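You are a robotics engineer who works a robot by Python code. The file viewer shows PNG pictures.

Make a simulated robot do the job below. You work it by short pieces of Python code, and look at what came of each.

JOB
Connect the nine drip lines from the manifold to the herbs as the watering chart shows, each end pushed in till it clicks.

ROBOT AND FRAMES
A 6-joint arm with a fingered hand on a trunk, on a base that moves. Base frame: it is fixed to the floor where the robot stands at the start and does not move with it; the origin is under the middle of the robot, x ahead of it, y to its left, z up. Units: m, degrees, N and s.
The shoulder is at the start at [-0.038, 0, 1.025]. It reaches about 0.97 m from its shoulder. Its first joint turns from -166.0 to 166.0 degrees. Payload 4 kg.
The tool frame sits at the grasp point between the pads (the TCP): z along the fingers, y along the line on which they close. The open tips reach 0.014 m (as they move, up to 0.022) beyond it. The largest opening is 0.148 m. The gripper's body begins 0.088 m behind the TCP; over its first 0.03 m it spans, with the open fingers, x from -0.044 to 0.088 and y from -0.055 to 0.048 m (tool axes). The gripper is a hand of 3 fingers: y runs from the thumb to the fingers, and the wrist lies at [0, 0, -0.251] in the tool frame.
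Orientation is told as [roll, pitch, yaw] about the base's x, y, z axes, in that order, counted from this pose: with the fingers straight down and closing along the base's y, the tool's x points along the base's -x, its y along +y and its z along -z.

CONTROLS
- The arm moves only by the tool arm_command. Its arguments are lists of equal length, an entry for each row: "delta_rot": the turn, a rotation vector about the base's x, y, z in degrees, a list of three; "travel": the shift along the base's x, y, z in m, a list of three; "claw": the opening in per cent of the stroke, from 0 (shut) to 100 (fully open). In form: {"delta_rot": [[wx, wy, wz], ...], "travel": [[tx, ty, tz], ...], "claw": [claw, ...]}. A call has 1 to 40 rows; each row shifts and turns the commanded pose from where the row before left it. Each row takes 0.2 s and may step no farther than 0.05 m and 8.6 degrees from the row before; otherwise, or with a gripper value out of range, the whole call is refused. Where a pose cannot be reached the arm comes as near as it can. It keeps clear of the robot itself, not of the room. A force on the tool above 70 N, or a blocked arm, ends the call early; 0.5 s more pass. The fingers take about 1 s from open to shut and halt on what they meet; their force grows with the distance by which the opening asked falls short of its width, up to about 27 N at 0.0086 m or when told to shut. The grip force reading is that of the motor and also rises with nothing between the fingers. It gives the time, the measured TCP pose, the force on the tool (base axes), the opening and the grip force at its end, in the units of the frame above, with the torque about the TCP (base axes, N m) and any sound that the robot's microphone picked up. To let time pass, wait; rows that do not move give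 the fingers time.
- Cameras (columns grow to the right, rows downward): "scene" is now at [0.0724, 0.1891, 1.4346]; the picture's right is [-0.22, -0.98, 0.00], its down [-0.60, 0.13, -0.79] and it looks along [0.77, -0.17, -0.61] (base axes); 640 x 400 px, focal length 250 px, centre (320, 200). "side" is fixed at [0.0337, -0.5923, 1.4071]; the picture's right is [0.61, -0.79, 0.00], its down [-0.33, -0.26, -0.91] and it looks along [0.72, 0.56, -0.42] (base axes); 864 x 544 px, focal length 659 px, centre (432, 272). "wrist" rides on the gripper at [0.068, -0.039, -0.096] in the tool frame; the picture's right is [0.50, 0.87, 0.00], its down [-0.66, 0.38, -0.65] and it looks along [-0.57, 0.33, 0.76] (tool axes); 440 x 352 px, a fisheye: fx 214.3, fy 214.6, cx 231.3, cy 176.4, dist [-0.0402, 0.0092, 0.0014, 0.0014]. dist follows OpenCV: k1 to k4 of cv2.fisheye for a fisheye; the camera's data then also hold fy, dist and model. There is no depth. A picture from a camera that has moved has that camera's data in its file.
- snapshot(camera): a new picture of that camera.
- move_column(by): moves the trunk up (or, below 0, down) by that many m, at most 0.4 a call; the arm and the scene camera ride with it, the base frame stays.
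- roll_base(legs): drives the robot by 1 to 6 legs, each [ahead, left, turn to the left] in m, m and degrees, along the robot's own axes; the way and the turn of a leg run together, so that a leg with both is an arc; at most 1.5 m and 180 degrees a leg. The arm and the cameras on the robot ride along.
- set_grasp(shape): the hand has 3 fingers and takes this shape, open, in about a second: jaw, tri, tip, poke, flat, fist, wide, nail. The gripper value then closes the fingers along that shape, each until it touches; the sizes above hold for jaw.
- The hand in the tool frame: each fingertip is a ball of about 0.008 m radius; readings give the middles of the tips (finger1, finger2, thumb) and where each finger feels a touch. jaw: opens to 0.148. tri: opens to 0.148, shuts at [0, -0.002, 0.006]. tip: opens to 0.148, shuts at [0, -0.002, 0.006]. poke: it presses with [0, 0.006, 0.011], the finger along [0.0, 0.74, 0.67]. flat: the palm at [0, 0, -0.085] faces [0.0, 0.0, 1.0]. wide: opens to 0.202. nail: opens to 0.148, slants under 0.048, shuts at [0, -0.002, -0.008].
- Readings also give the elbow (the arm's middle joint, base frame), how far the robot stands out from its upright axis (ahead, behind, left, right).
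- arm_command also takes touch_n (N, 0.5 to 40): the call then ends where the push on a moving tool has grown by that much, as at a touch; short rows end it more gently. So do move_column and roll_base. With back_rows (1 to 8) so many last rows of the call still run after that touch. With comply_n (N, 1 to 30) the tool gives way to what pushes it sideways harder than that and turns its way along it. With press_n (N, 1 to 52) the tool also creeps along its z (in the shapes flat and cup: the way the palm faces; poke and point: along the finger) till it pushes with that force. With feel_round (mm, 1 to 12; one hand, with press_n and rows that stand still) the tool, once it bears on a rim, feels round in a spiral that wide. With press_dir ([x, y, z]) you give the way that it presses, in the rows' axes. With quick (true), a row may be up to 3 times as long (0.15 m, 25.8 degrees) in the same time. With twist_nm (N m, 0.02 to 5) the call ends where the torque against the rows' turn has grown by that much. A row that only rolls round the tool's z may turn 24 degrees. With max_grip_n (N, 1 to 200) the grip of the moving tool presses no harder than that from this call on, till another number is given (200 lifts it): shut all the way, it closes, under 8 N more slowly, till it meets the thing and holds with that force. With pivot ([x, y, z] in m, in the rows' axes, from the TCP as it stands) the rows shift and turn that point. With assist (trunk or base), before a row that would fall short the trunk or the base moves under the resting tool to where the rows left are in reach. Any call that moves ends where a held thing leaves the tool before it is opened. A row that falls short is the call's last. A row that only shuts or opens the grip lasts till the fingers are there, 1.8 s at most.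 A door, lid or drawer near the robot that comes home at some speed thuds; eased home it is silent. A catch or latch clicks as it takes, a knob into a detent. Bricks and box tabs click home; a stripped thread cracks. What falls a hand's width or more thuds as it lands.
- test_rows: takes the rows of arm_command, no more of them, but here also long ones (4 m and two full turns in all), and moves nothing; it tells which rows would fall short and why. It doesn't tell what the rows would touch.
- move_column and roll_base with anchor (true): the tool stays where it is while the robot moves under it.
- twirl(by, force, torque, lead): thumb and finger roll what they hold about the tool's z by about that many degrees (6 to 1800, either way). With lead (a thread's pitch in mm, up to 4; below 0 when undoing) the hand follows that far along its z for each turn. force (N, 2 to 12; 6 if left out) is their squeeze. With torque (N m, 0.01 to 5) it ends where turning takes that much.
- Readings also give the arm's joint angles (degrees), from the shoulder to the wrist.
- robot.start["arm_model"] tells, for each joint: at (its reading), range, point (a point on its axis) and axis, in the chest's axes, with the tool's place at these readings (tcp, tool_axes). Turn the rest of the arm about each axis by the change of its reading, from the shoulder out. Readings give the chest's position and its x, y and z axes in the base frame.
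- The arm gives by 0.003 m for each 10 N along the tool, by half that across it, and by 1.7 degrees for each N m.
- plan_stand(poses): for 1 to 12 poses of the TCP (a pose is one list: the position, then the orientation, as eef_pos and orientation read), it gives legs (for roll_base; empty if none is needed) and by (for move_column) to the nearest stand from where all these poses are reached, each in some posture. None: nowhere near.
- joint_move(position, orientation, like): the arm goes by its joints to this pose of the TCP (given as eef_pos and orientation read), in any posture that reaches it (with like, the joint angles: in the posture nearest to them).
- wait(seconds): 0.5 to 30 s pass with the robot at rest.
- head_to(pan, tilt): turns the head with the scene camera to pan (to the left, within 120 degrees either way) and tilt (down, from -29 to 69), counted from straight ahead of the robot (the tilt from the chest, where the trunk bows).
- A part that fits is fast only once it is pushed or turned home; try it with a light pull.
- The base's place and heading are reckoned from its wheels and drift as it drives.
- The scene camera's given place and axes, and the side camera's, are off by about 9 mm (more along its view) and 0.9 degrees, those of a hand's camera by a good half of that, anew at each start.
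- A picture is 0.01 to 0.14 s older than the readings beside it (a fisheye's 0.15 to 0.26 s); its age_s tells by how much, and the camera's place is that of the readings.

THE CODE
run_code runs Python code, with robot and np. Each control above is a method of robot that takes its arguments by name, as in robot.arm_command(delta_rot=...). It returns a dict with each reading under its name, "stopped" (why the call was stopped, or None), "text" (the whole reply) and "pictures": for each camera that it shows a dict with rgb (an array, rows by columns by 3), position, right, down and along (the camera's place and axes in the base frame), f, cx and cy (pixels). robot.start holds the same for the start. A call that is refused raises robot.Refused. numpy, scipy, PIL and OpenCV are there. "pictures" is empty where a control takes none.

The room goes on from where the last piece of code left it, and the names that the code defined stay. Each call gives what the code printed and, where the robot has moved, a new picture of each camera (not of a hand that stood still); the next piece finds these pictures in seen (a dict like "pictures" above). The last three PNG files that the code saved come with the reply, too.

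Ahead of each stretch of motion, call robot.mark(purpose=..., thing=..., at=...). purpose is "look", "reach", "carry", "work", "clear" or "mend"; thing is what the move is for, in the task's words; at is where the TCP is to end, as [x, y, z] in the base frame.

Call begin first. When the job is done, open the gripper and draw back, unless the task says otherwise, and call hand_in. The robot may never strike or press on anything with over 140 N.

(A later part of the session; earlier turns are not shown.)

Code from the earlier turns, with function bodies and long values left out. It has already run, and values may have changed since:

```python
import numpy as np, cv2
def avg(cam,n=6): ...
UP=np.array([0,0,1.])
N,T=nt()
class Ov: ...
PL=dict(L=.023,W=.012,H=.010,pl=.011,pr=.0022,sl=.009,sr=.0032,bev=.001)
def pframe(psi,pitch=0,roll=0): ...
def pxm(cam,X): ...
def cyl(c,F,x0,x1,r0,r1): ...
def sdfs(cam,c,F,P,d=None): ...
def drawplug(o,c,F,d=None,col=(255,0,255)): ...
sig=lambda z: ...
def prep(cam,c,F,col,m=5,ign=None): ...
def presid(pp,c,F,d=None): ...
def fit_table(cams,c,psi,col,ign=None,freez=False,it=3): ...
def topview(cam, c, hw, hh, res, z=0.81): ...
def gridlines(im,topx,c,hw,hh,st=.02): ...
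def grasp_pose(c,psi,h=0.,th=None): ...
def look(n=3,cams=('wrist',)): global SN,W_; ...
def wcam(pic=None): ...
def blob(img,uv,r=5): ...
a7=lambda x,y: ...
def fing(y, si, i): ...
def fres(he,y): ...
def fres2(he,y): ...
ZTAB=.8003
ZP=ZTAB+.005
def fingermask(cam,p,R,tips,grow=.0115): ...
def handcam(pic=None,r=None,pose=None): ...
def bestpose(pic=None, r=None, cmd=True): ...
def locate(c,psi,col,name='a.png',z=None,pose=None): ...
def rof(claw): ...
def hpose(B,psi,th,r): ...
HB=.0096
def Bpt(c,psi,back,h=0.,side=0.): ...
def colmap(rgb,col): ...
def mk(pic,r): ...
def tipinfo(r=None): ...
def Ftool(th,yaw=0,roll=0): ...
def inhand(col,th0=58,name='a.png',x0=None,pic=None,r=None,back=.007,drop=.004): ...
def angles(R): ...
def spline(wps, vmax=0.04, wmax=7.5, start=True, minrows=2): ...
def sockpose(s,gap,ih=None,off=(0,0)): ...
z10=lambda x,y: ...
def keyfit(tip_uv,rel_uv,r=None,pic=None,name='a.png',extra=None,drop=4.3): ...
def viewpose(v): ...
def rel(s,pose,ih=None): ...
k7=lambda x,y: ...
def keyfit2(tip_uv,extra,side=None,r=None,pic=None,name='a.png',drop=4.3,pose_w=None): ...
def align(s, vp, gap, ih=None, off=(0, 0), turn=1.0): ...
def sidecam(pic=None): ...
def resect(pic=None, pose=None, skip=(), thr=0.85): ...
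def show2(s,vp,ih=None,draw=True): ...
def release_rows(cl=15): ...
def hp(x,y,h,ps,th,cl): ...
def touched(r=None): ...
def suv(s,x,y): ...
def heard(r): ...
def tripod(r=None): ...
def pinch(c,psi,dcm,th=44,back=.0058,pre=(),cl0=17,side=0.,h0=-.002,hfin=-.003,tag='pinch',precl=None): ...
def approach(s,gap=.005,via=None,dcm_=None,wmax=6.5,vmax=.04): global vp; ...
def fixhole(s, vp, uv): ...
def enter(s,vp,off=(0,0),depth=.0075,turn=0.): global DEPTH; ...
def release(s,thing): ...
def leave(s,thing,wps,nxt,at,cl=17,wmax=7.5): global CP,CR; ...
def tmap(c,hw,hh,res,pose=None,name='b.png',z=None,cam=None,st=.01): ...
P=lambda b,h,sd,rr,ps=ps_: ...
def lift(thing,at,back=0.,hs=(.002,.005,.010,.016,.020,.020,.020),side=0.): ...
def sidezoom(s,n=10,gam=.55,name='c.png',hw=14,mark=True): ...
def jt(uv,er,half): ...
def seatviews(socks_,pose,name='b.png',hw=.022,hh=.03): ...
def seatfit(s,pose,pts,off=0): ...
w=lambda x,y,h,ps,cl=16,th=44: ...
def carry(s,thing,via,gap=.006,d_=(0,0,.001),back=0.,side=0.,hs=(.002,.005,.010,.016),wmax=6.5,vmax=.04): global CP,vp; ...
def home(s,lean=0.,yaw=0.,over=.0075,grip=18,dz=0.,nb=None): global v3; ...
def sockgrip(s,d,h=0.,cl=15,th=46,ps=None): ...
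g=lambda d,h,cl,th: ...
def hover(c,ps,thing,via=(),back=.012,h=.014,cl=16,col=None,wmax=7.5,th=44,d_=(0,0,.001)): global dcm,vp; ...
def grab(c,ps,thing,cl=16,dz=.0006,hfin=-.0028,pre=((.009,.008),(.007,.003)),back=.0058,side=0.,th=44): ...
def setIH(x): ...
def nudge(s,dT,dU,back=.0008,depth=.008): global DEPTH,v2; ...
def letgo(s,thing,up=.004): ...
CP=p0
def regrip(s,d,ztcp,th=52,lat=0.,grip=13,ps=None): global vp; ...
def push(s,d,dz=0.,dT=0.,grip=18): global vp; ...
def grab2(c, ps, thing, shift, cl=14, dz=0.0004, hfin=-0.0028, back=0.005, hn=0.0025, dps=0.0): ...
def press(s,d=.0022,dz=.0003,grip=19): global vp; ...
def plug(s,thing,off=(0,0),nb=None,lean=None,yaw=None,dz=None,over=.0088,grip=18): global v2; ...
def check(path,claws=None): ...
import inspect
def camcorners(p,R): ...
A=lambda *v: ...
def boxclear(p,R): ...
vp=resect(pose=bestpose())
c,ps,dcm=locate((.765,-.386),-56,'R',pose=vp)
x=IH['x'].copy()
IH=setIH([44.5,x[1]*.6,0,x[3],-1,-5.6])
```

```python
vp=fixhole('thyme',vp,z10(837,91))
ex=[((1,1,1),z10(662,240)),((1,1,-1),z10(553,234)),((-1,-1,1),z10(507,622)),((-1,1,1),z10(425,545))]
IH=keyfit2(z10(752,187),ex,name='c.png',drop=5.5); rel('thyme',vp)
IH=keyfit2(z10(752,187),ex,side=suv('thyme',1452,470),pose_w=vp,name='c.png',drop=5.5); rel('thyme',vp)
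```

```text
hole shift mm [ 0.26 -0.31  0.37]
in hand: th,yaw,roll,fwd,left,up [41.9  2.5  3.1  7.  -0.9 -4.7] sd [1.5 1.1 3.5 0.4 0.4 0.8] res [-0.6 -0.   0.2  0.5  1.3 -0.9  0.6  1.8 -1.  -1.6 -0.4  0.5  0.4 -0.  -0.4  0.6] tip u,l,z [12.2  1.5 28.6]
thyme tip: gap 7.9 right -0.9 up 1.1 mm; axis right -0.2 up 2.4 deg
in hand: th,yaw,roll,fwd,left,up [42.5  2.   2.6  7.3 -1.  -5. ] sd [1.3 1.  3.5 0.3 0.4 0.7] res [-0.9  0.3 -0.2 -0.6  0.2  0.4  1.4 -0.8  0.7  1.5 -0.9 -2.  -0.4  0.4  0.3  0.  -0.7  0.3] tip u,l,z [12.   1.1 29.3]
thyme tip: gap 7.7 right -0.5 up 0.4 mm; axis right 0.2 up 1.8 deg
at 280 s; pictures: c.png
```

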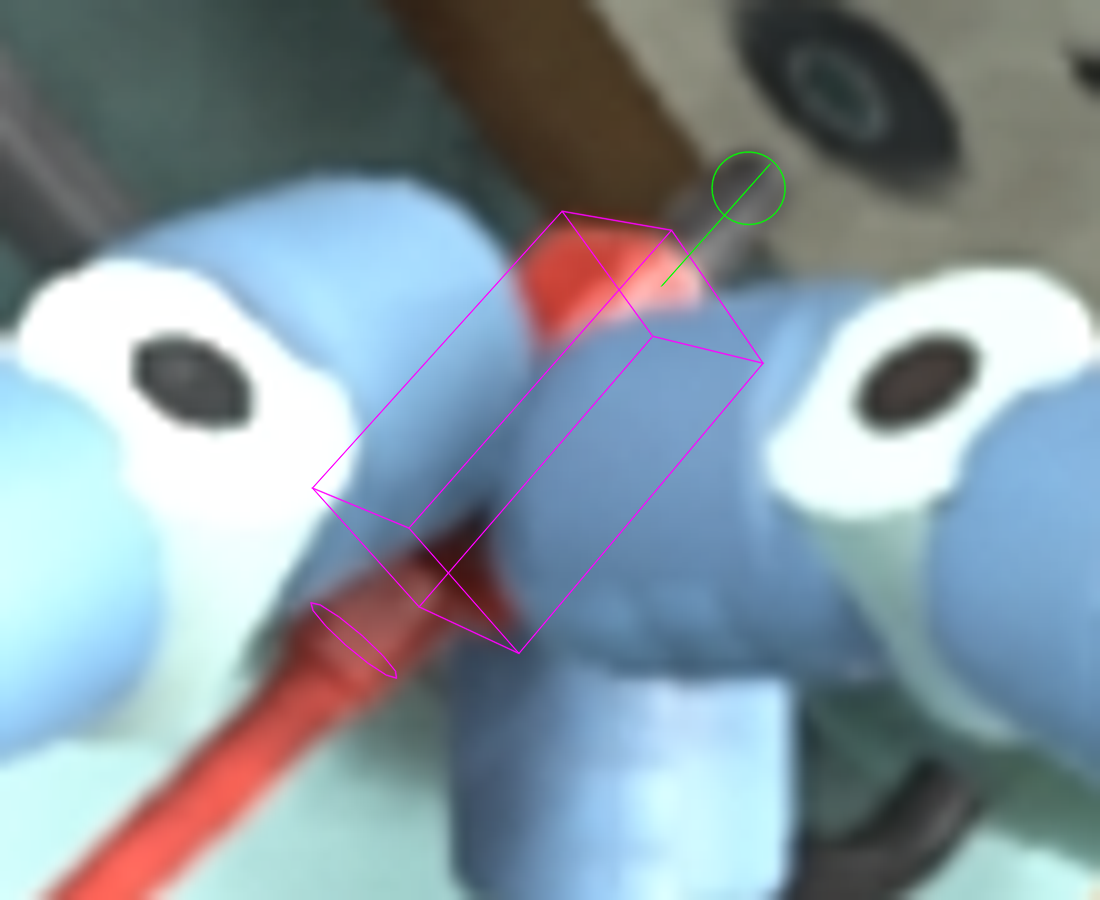

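```python
plug('thyme',"red drip line",off=(0,.0001))
```

```text
t 282.0 stop stopped in row 6: the force on the tool changed by as much as was asked; the commanded pose now lies on the row's line, as far along as the tool got p [0.8253, -0.2757, 0.9211] o [26.5, 37.1, -148.6] F [0.5, 0.5, 0.0] M [-0.03, 0.01, 0.02] open 0.0137 gf 10.0
  tips [[0.0022, 0.0009, -0.0011], [-0.0107, 0.0063, 0.0052], [-0.0004, -0.0147, 0.005]] q [34.7, 36.7, 0.0, 100.4, -74.0, -22.3, 116.3]
   ['touch: [-, [-0.0088, 0.0006, 0.0056], [-0.0019, -0.01, 0.0045]]', "joints allow a turn about the tool's z of: [50.0, -290.0]", "stopped in row 6: the force on the tool changed by as much as was asked; the commanded pose now lies on the row's line, as far along as the tool got"]
  p-cmd mm [-3.  -0.1  1.6] rot [-0.37  0.09 -0.28]
    top u,l,z mm [ 2.4  0.3 -1.1] height over table 123.2
    right u,l,z mm [ -6.1 -10.8   5.2] height over table 112.9
    left u,l,z mm [-7.7 12.5  5. ] height over table 111.8
    touch right [-7.3 -4.9  5.6] height 111.7
    touch left [-6.6  7.7  4.5] height 112.9
rings [] corr [0. 0. 0. 0. 0. 0.] rms 0.0
thyme tip: gap -6.9 right 0.8 up 1.5 mm; axis right 0.3 up 2.0 deg
tips over axis 5.5 mm; lean 0.0 yaw 0.2 dz -0.3
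t 283.4 stop None p [0.8318, -0.2766, 0.9208] o [26.3, 36.9, -148.1] F [-9.5, 0.9, 4.1] M [0.02, 0.11, 0.02] open 0.0138 gf 18.2
  tips [[-0.0014, -0.0005, -0.0023], [-0.0116, 0.006, 0.0041], [-0.0004, -0.0147, 0.005]] q [34.3, 37.6, 0.0, 98.2, -77.6, -21.9, 120.0]
   ['touch: [[-0.0049, -0.0018, 0.0056], [-0.0077, 0.0013, 0.0039], [-0.002, -0.0088, 0.0046]]', "joints allow a turn about the tool's z of: [50.0, -290.0]", 'heard: snap']
  p-cmd mm [-6.5  0.4  0. ] rot [0.03 0.25 0.38]
    top u,l,z mm [-1.5 -0.3 -2.3] height over table 121.1
    right u,l,z mm [ -7.  -11.    4.1] height over table 112.7
    left u,l,z mm [-7.7 12.5  5. ] height over table 111.5
    touch top [-5.1 -0.9  5.6] height 112.9
    touch right [-6.  -5.   3.9] height 113.5
    touch left [-6.1  6.6  4.6] height 112.9
HEARD snap
rings ['savory'] corr [-0.02  0.02  0.07 -1.58  0.85 -0.47] rms 0.84
thyme tip: gap -11.9 right -0.1 up 1.1 mm; axis right -0.3 up 1.7 deg
at 283 s; pictures: scene, wrist, side, a.png, b.png
```

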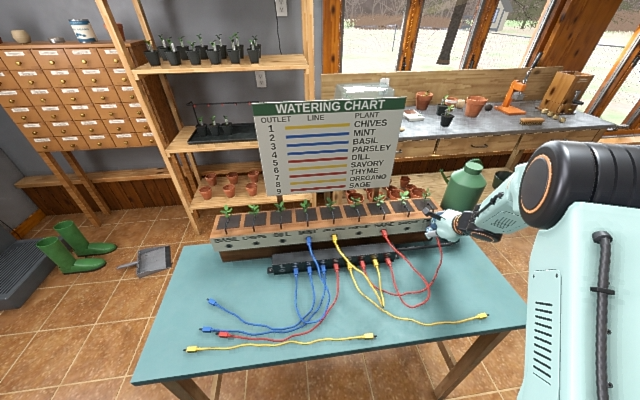

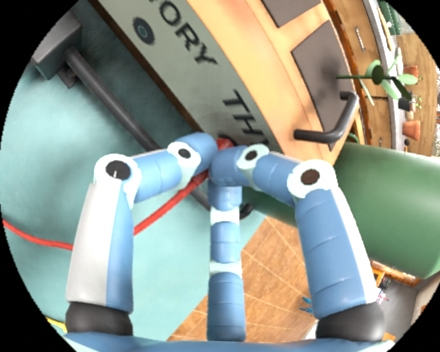

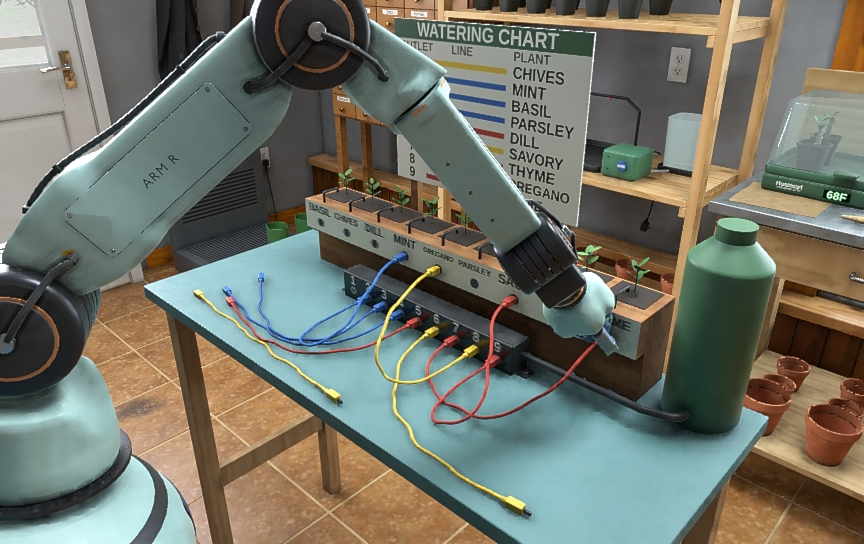

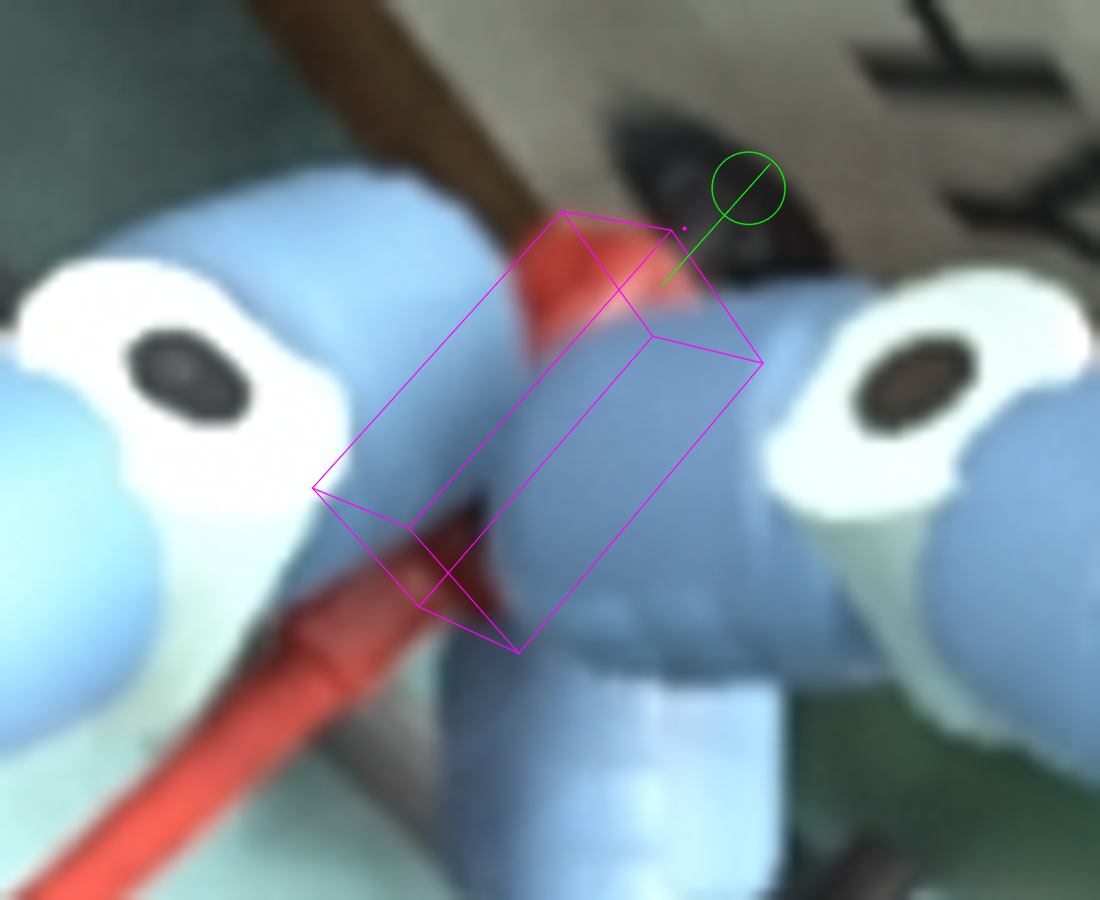

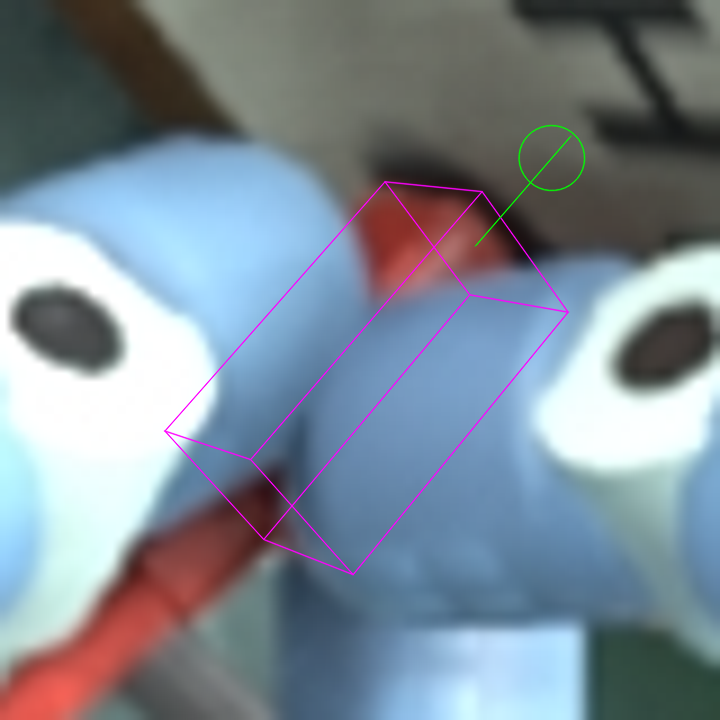

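```python
cs=sidecam(avg('side',4))
cY2,pY2,e=fit_table([cs],np.array([0.573,-0.305,ZP]),-92,'Y'); print(cY2,pY2,e)
letgo('thyme',"red drip line")
c,ps=hover(cY2,pY2,"yellow drip line",via=[(CP-N*.04+UP*.010,-12,45),(A(.665,-.30,.905),-52,47),(A(.59,-.293,.86),pY2+7,44)],col='Y')
```

```text
[ 0.5701 -0.2988  0.8053] -94.74523744343827 0.1412908074410944
released None [0.1, -0.2, 0.3] False
15 rows: every row is in reach
  qmin [ 23.  26.   0. 101. -77. -39.  41.] qmax [ 36.  38.   0. 128.  84. -22. 119.] max step [ 2.  3.  0.  7. 19.  2. 13.]
t 288.2 stop None p [0.5686, -0.2883, 0.8352] o [25.6, 37.1, 124.4] F [1.0, 0.2, -0.7] M [0.01, -0.01, -0.01] open 0.025 gf 0.1
  tips [[0.0159, 0.0099, 0.0064], [-0.0172, 0.0083, 0.0055], [-0.0001, -0.0202, 0.0055]] q [23.2, 37.8, 0.0, 124.1, 82.6, -38.4, 45.8]
   ['mean force: [-0.09, 0.0, 0.09]', "joints allow a turn about the tool's z of: [120.0, -210.0]"]
  p-cmd mm [-2.2  1.5 -0.9] rot [-0.02 -0.18  0.5 ]
rings [] corr [0. 0. 0. 0. 0. 0.] rms 0.0
plug [ 0.5686 -0.2999  0.8053] -87.5 err 0.11 cmd-pose mm [ 1.  -0.8  0.7]
at 288 s; pictures: scene, wrist, side, a.png, b.png
```

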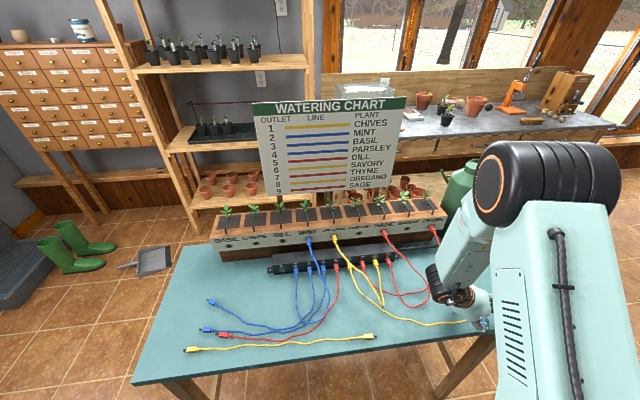

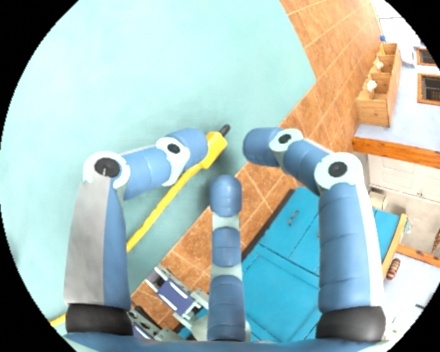

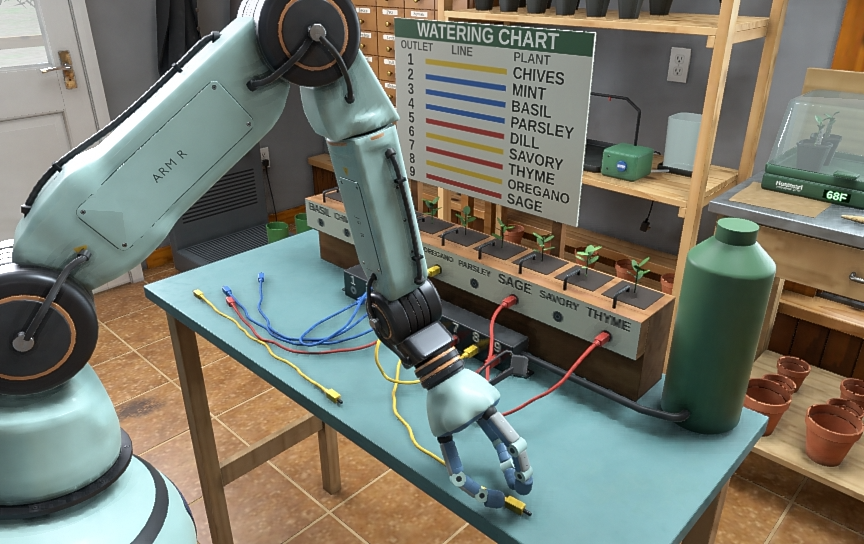

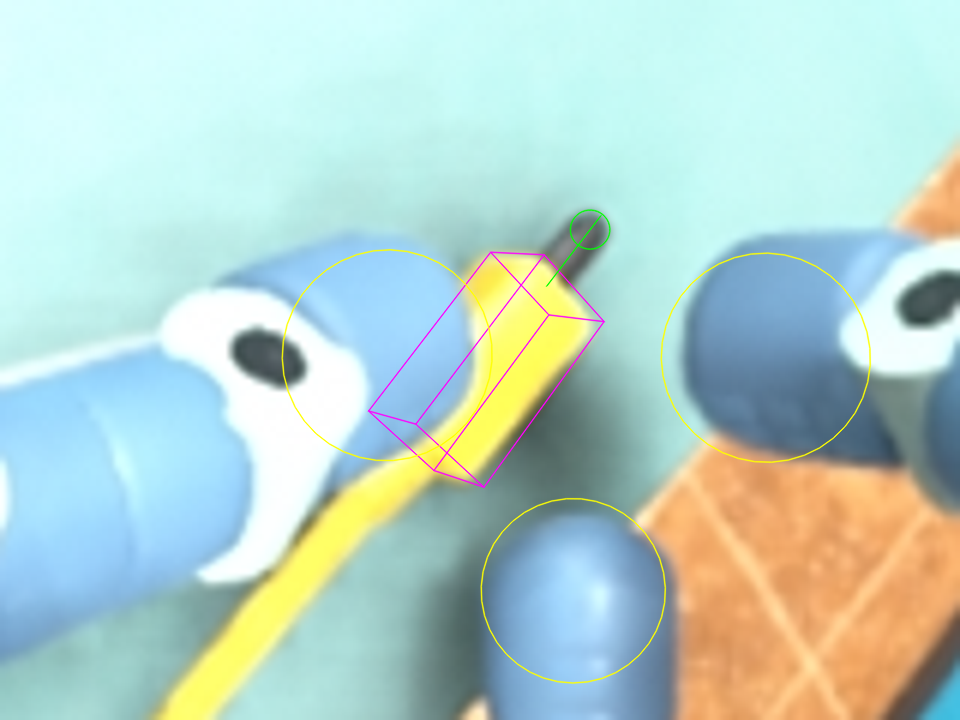

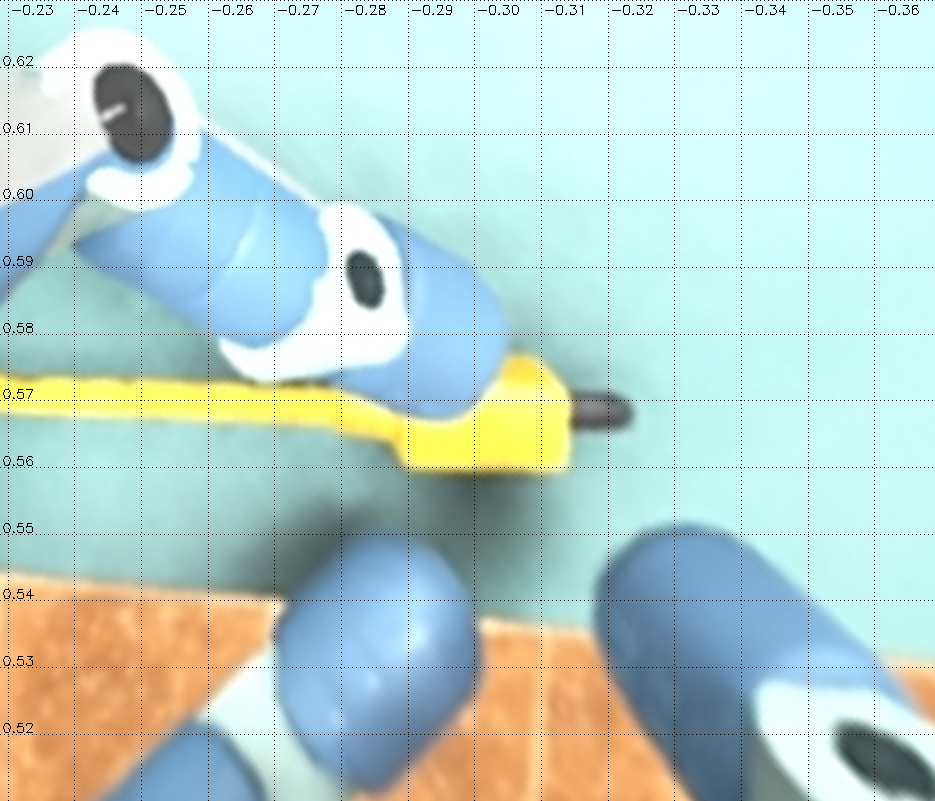

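```python
grab(c,-88.5,"yellow drip line",dz=.0001,back=.0056)
```

```text
t 290.8 stop None p [0.5678, -0.2971, 0.8189] o [25.7, 37.2, 130.4] F [0.7, 0.7, 1.4] M [0.0, -0.04, 0.04] open 0.0166 gf 8.0
  tips [[0.0055, 0.0036, 0.001], [-0.0099, 0.0061, 0.0035], [0.0002, -0.0133, 0.0041]] q [25.0, 40.0, 0.0, 126.1, 68.8, -38.3, 53.6]
   ['mean force: [0.7, 0.32, 1.94]', 'touch: [[-0.0005, 0.0064, 0.0095], [-0.0068, 0.0019, 0.0048], [-0.0028, -0.0102, 0.0061]]', "joints allow a turn about the tool's z of: [120.0, -220.0]"]
  p-cmd mm [-1.7 -0.4  1. ] rot [-0.13 -0.18  0.19]
    top u,l,z mm [ 6.6 -0.4  1. ] height over table 22.5
    right u,l,z mm [ -5.5 -10.2   3.5] height over table 12.2
    left u,l,z mm [-6.5 11.6  4.1] height over table 11.2
    touch top [ 2.8 -5.8  9.5] height 13.7
    touch right [-4.9 -5.   4.8] height 11.7
    touch left [-7.5  7.4  6.1] height 9.0
gf 10.1 F [-1.1, -1.0, 1.3] open 0.0162
    top u,l,z mm [ 4.3  1.  -0.3] height over table 21.6
    right u,l,z mm [ -5.5 -10.2   3.5] height over table 12.0
    left u,l,z mm [-6.5 11.6  4.1] height over table 11.0
    touch top [ 0.7 -4.1  9. ] height 12.4
    touch right [-5.2 -5.2  3.6] height 12.2
    touch left [-7.7  6.5  5.1] height 9.4
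True
at 292 s; pictures: scene, wrist, side, a.png
```

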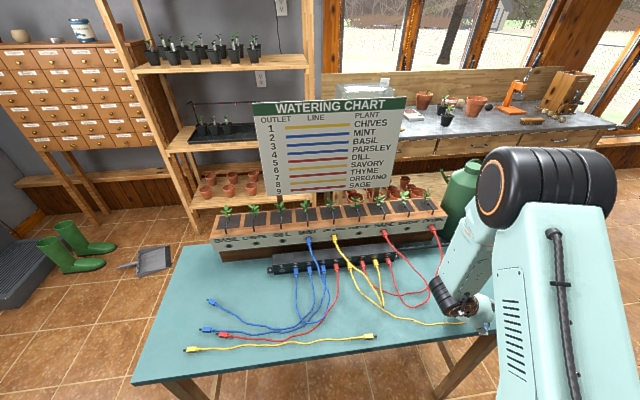

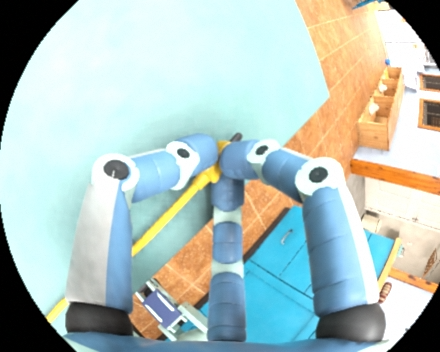

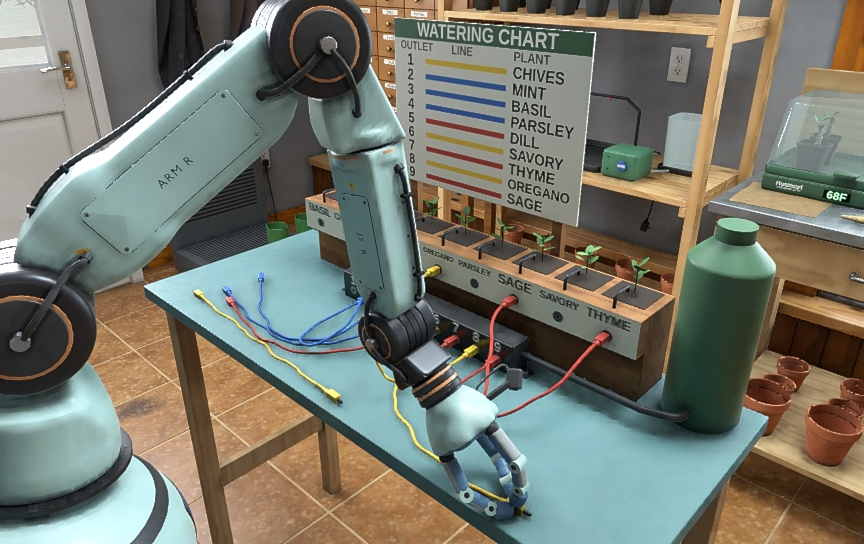

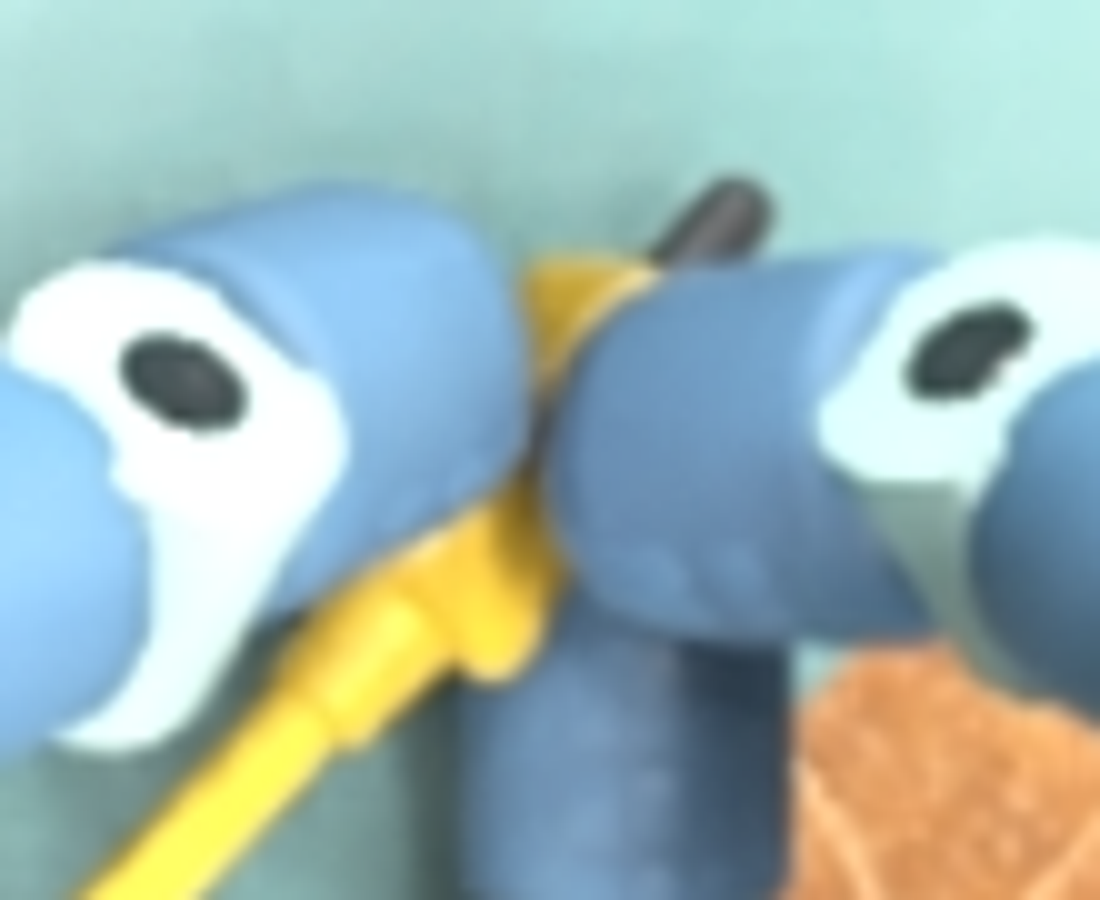

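```python
IH=keyfit2(z10(737,212),[((1,1,1),z10(645,268)),((1,1,-1),z10(538,268)),((-1,-1,1),z10(500,668)),((-1,1,1),z10(405,568))],name='c.png',drop=5.5)
x=IH['x'].copy(); IH=setIH([44.5,x[1]*.6,0,x[3],-1,-5.6])
carry('savory',"yellow drip line",lambda pg,ps,th:[(A(.60,-.285,.885),-72,46),(A(.69,-.235,.935),-38,48),(pg-N*.04+UP*.008,ps-6,th+1)],back=.003,d_=(0,-.0005,.0005))
```

```text
in hand: th,yaw,roll,fwd,left,up [43.1  2.9 -0.3  5.1 -0.7 -5.1] sd [1.5 1.1 3.5 0.4 0.4 0.8] res [-0.5  0.2  0.   0.2  1.3 -1.   0.5  0.6 -0.6 -0.5 -0.3  0.6 -0.  -0.3 -0.1  0.2] tip u,l,z [11.   1.4 26.7]
20 rows: every row is in reach
  qmin [ 25.  22.   0. 110. -52. -38.  50.] qmax [ 27.  40.   0. 134.  72. -20.  99.] max step [ 1.  3.  0.  5. 14.  2. 10.]
t 293.9 stop stopped in row 9: the held thing left the tool; the commanded pose is now the measured one p [0.5921, -0.2887, 0.8749] o [27.1, 38.2, 143.6] F [-0.1, 0.0, -0.1] M [-0.01, 0.0, -0.01] open 0.0018 gf 0.2
  tips [[0.0081, 0.0042, 0.0058], [-0.0076, 0.0042, 0.0059], [0.0002, -0.009, 0.0054]] q [25.4, 30.6, 0.0, 131.2, 59.1, -36.5, 49.8]
   ["joints allow a turn about the tool's z of: [120.0, -220.0]", 'stopped in row 9: the held thing left the tool; the commanded pose is now the measured one']
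  p-cmd mm [-231.2  -98.6  -45. ] rot [ -0.82  -0.85 -68.83]
    top u,l,z mm [9.1 0.4 5.8] height over table 77.1
    right u,l,z mm [-4.5 -7.4  5.9] height over table 67.3
    left u,l,z mm [-4.3  7.9  5.4] height over table 67.7
rings [] corr [0. 0. 0. 0. 0. 0.] rms 0.0
savory tip: gap 244.1 right 145.0 up -44.3 mm; axis right 68.8 up 1.1 deg
wrist origin (185, 95) x10; side origin (np.int64(527), np.int64(296)) x20 from column 900
at 294 s; pictures: scene, wrist, side, b.png, a.png, c.png
```

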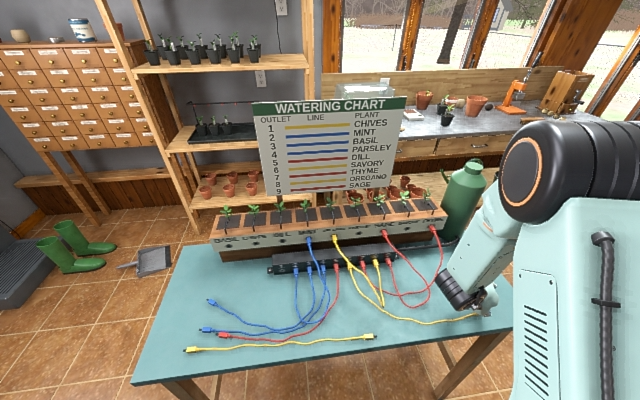

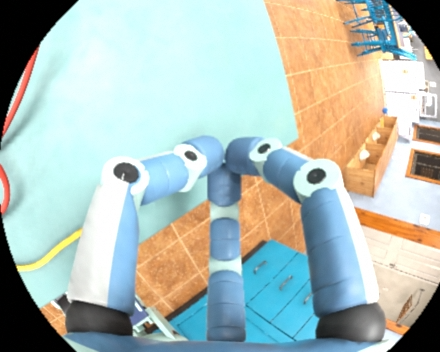

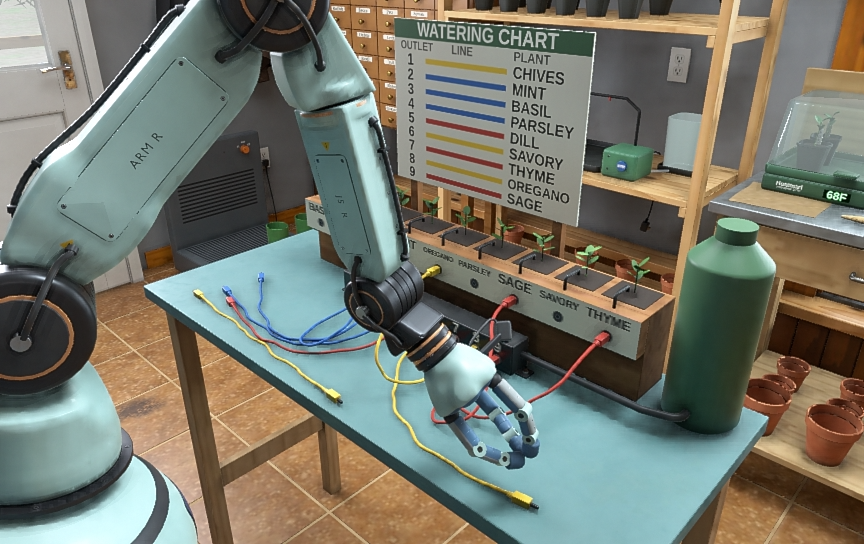

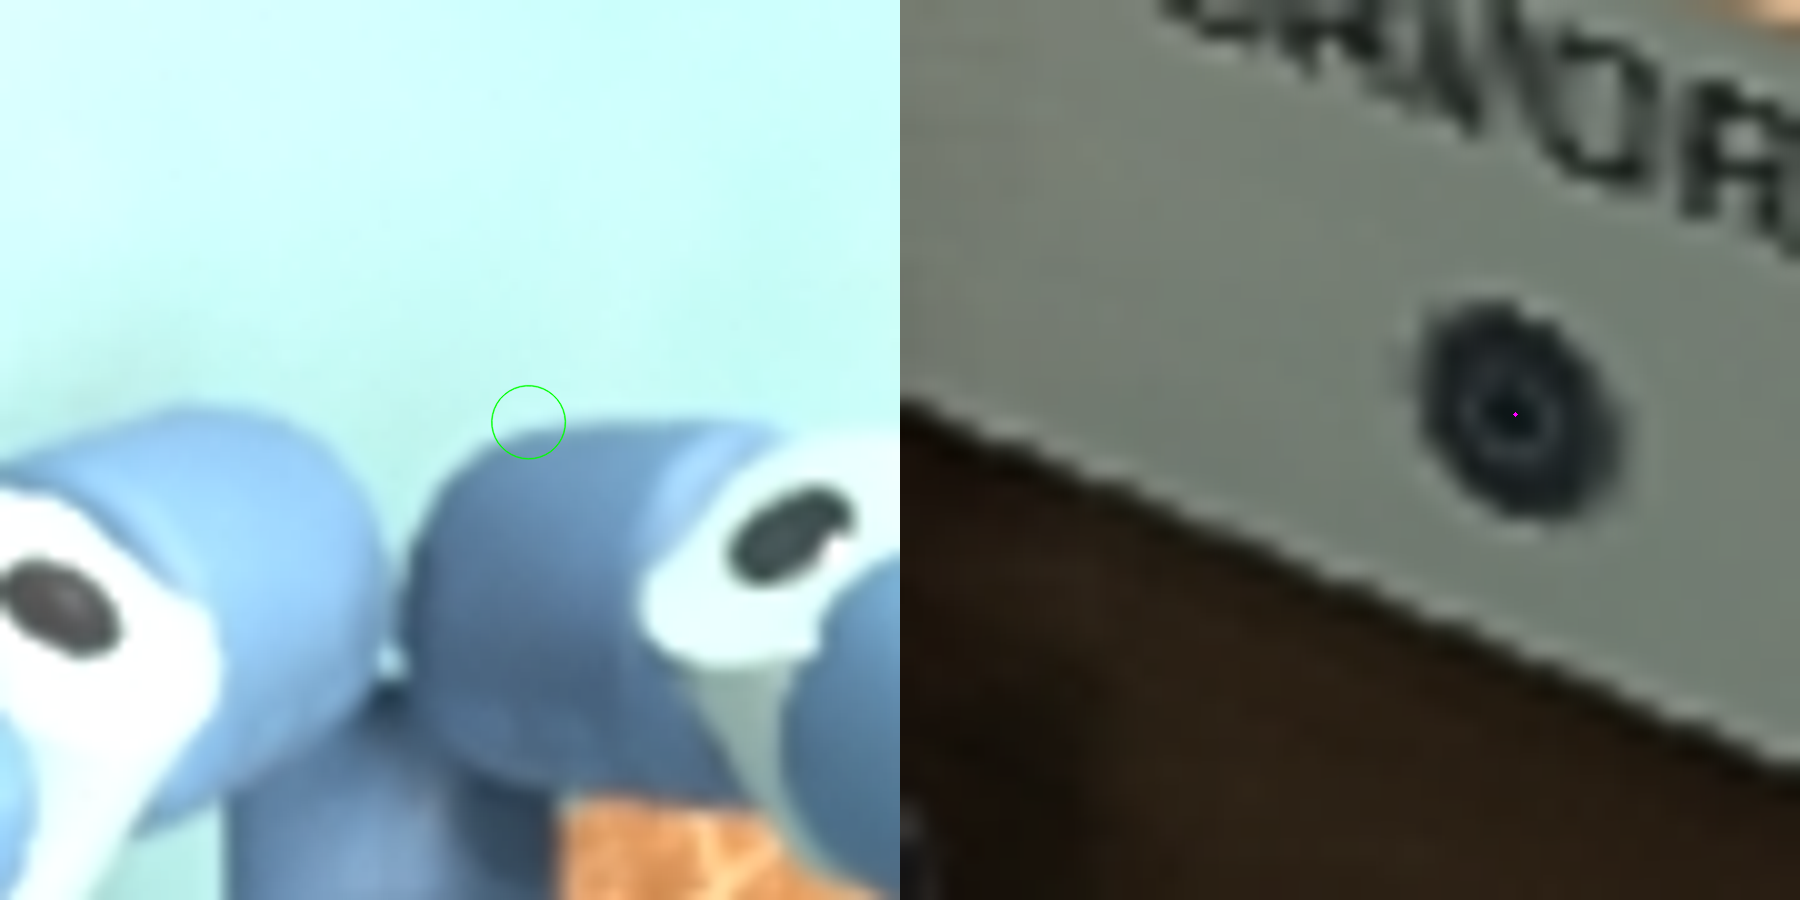

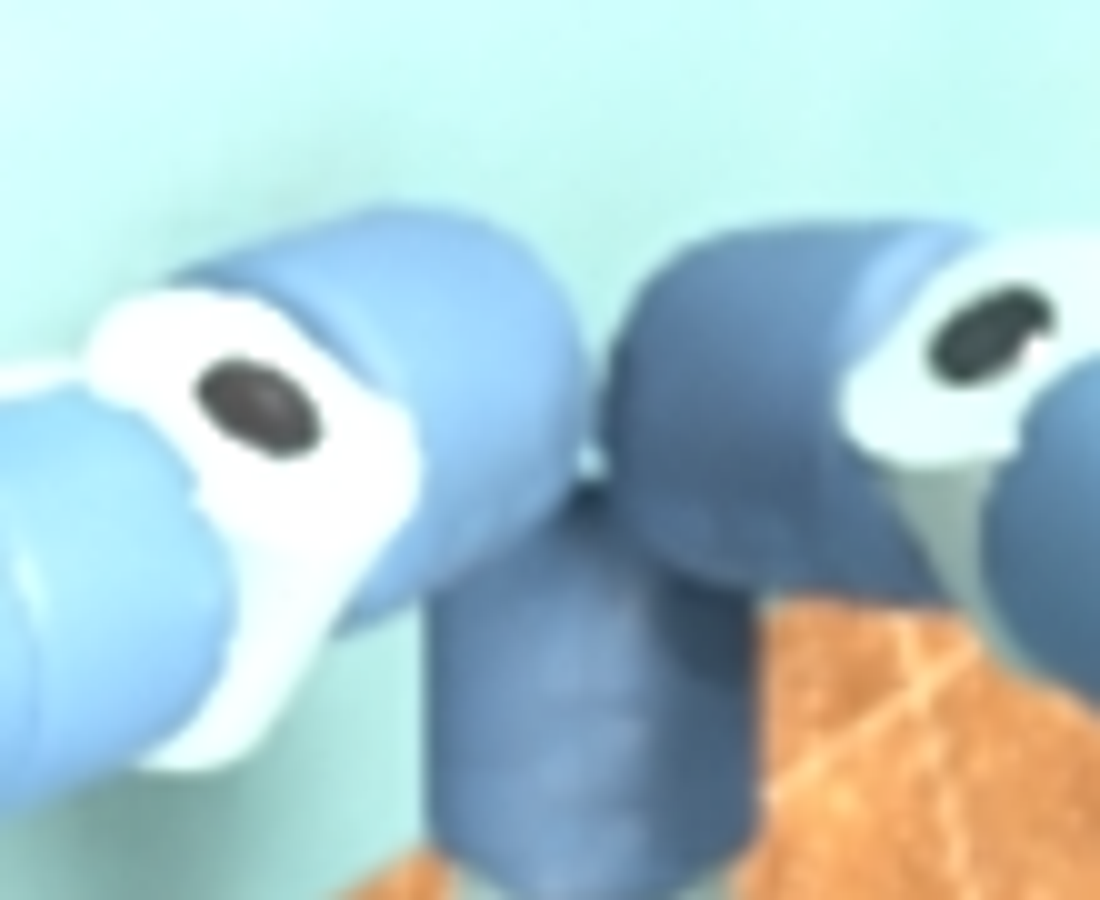

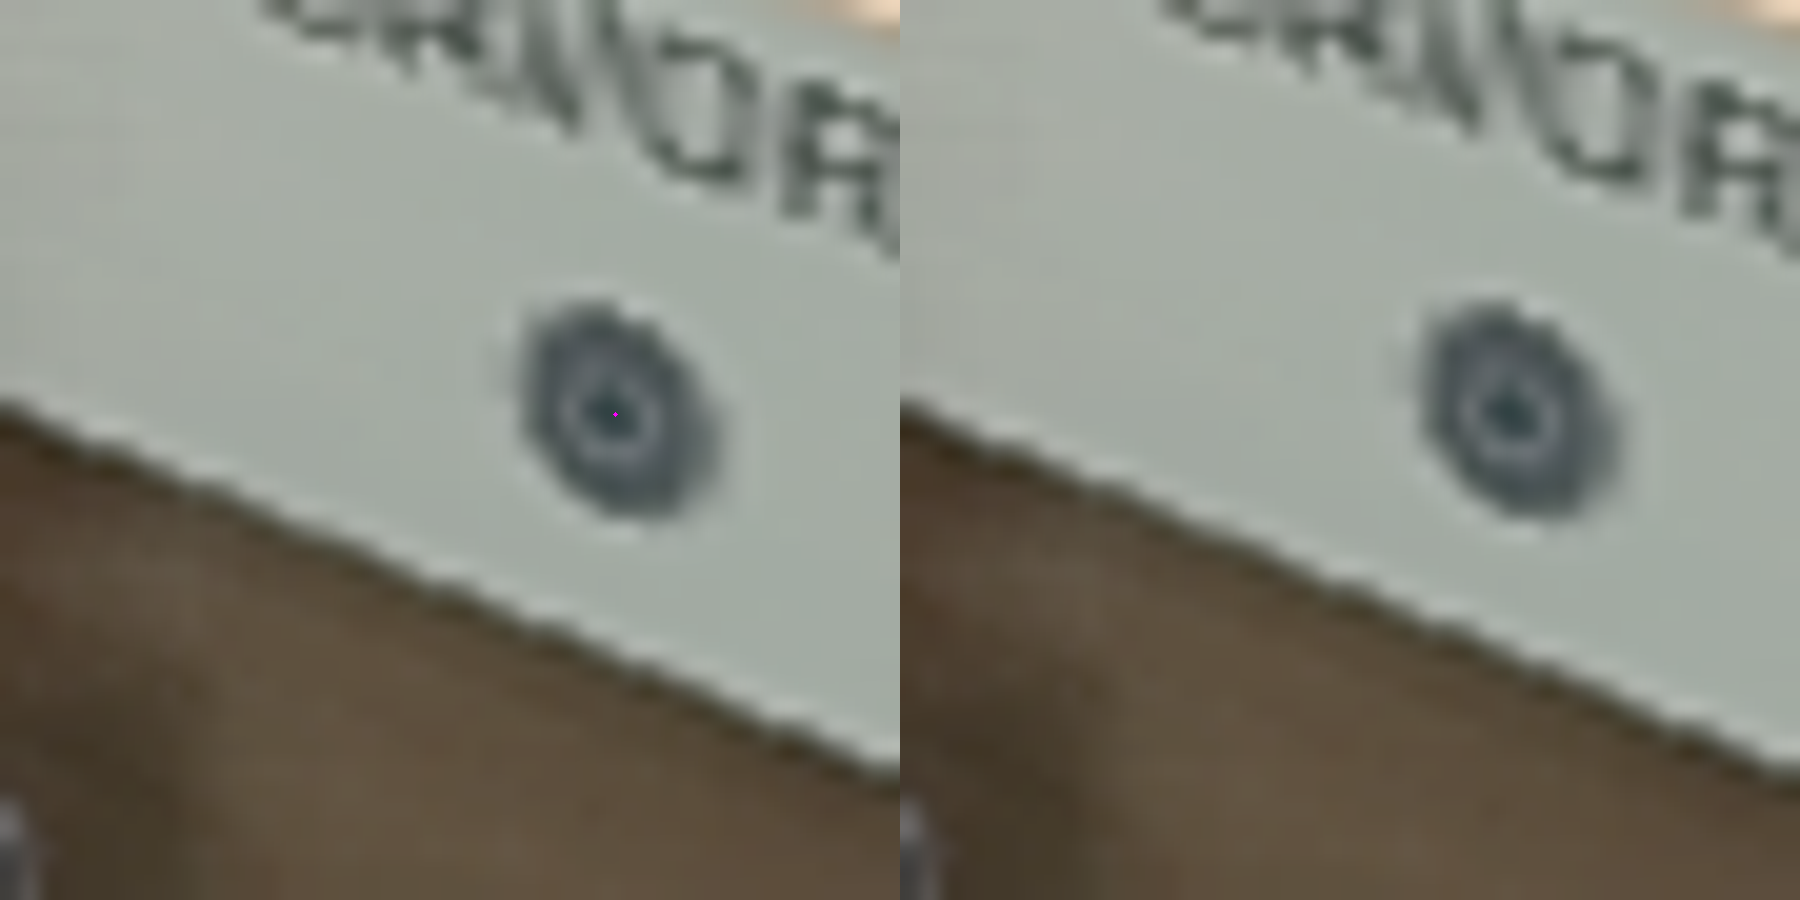

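```python
cs=sidecam(avg('side',4))
cY2,pY2,e=fit_table([cs],np.array([0.583,-0.30,ZP]),-88,'Y'); print(cY2,pY2,e)
o=Ov(cs,(470,465,560,530),12); drawplug(o,cY2,pframe(pY2)); o.save('a.png'); print(PL,HB,ZTAB)
```

```text
[ 0.5829 -0.3004  0.8053] -90.01861335554435 0.14155026315541436
{'L': 0.0235, 'W': 0.0113, 'H': 0.011, 'pl': 0.0112, 'pr': 0.0023, 'sl': 0.0055, 'sr': 0.0036, 'bev': 0.0012} 0.0096 0.8003
at 294 s; pictures: a.png
```

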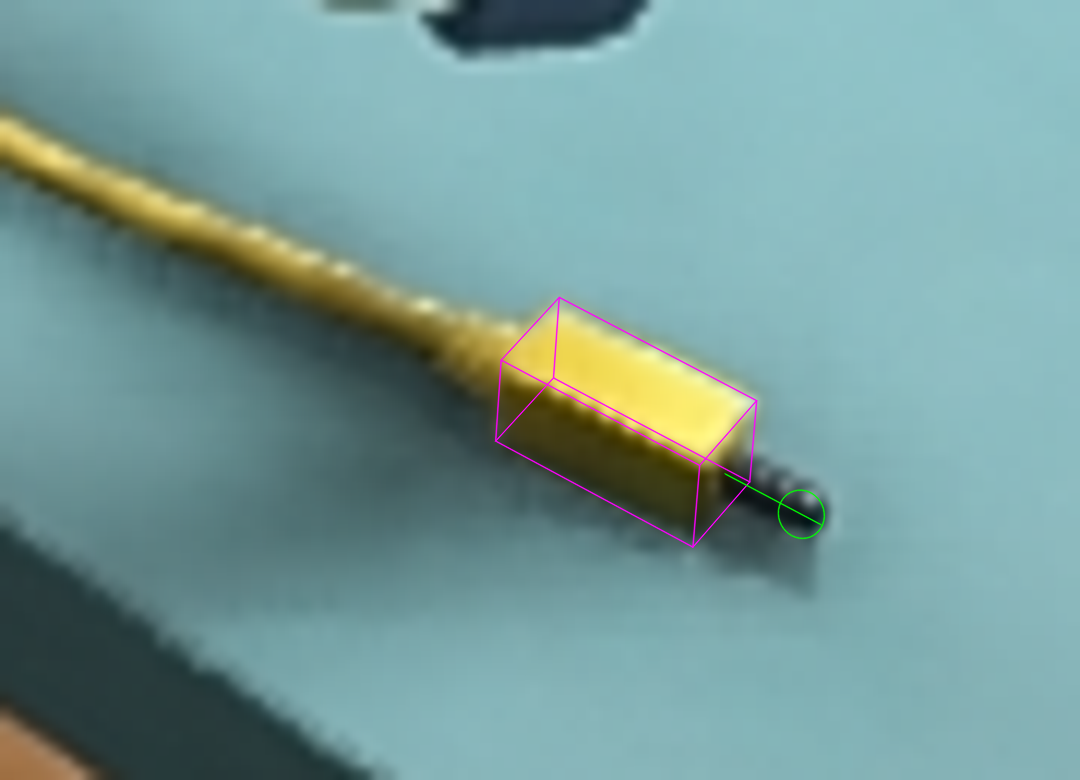

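```python
src=inspect.getsource(hover).replace('def hover(','def hover_m(').replace('purpose="reach"','purpose="mend"'); exec(src)
src=inspect.getsource(grab).replace('def grab(','def grab_m(').replace('purpose="reach"','purpose="mend"'); exec(src)
c,ps=hover_m(cY2+A(-.001,-.001,0),-85,"yellow drip line",via=[(CP+A(-.004,0,-.012),-80,45)],col='Y')
```

```text
3 rows: every row is in reach
  qmin [ 24.  31.   0. 127.  59. -37.  49.] qmax [ 25.  37.   0. 131.  69. -36.  50.] max step [1. 3. 0. 2. 4. 0. 1.]
t 295.2 stop None p [0.5799, -0.2911, 0.8356] o [25.5, 37.0, 134.0] F [0.6, 0.6, -0.9] M [0.0, 0.06, -0.01] open 0.0224 gf 0.0
  tips [[0.0168, 0.0105, 0.007], [-0.0172, 0.0097, 0.0055], [-0.0004, -0.0186, 0.006]] q [24.7, 36.8, 0.0, 127.2, 67.8, -37.1, 50.9]
   ['mean force: [-0.44, -0.27, 0.04]', "joints allow a turn about the tool's z of: [120.0, -220.0]"]
  p-cmd mm [-1.3  1.3 -0.5] rot [ 0.14 -0.17  0.41]
rings [] corr [0. 0. 0. 0. 0. 0.] rms 0.0
plug [ 0.584  -0.3018  0.8053] -84.6 err 0.117 cmd-pose mm [ 0.9 -0.9  0.2]
at 295 s; pictures: scene, wrist, side, a.png, b.png
```

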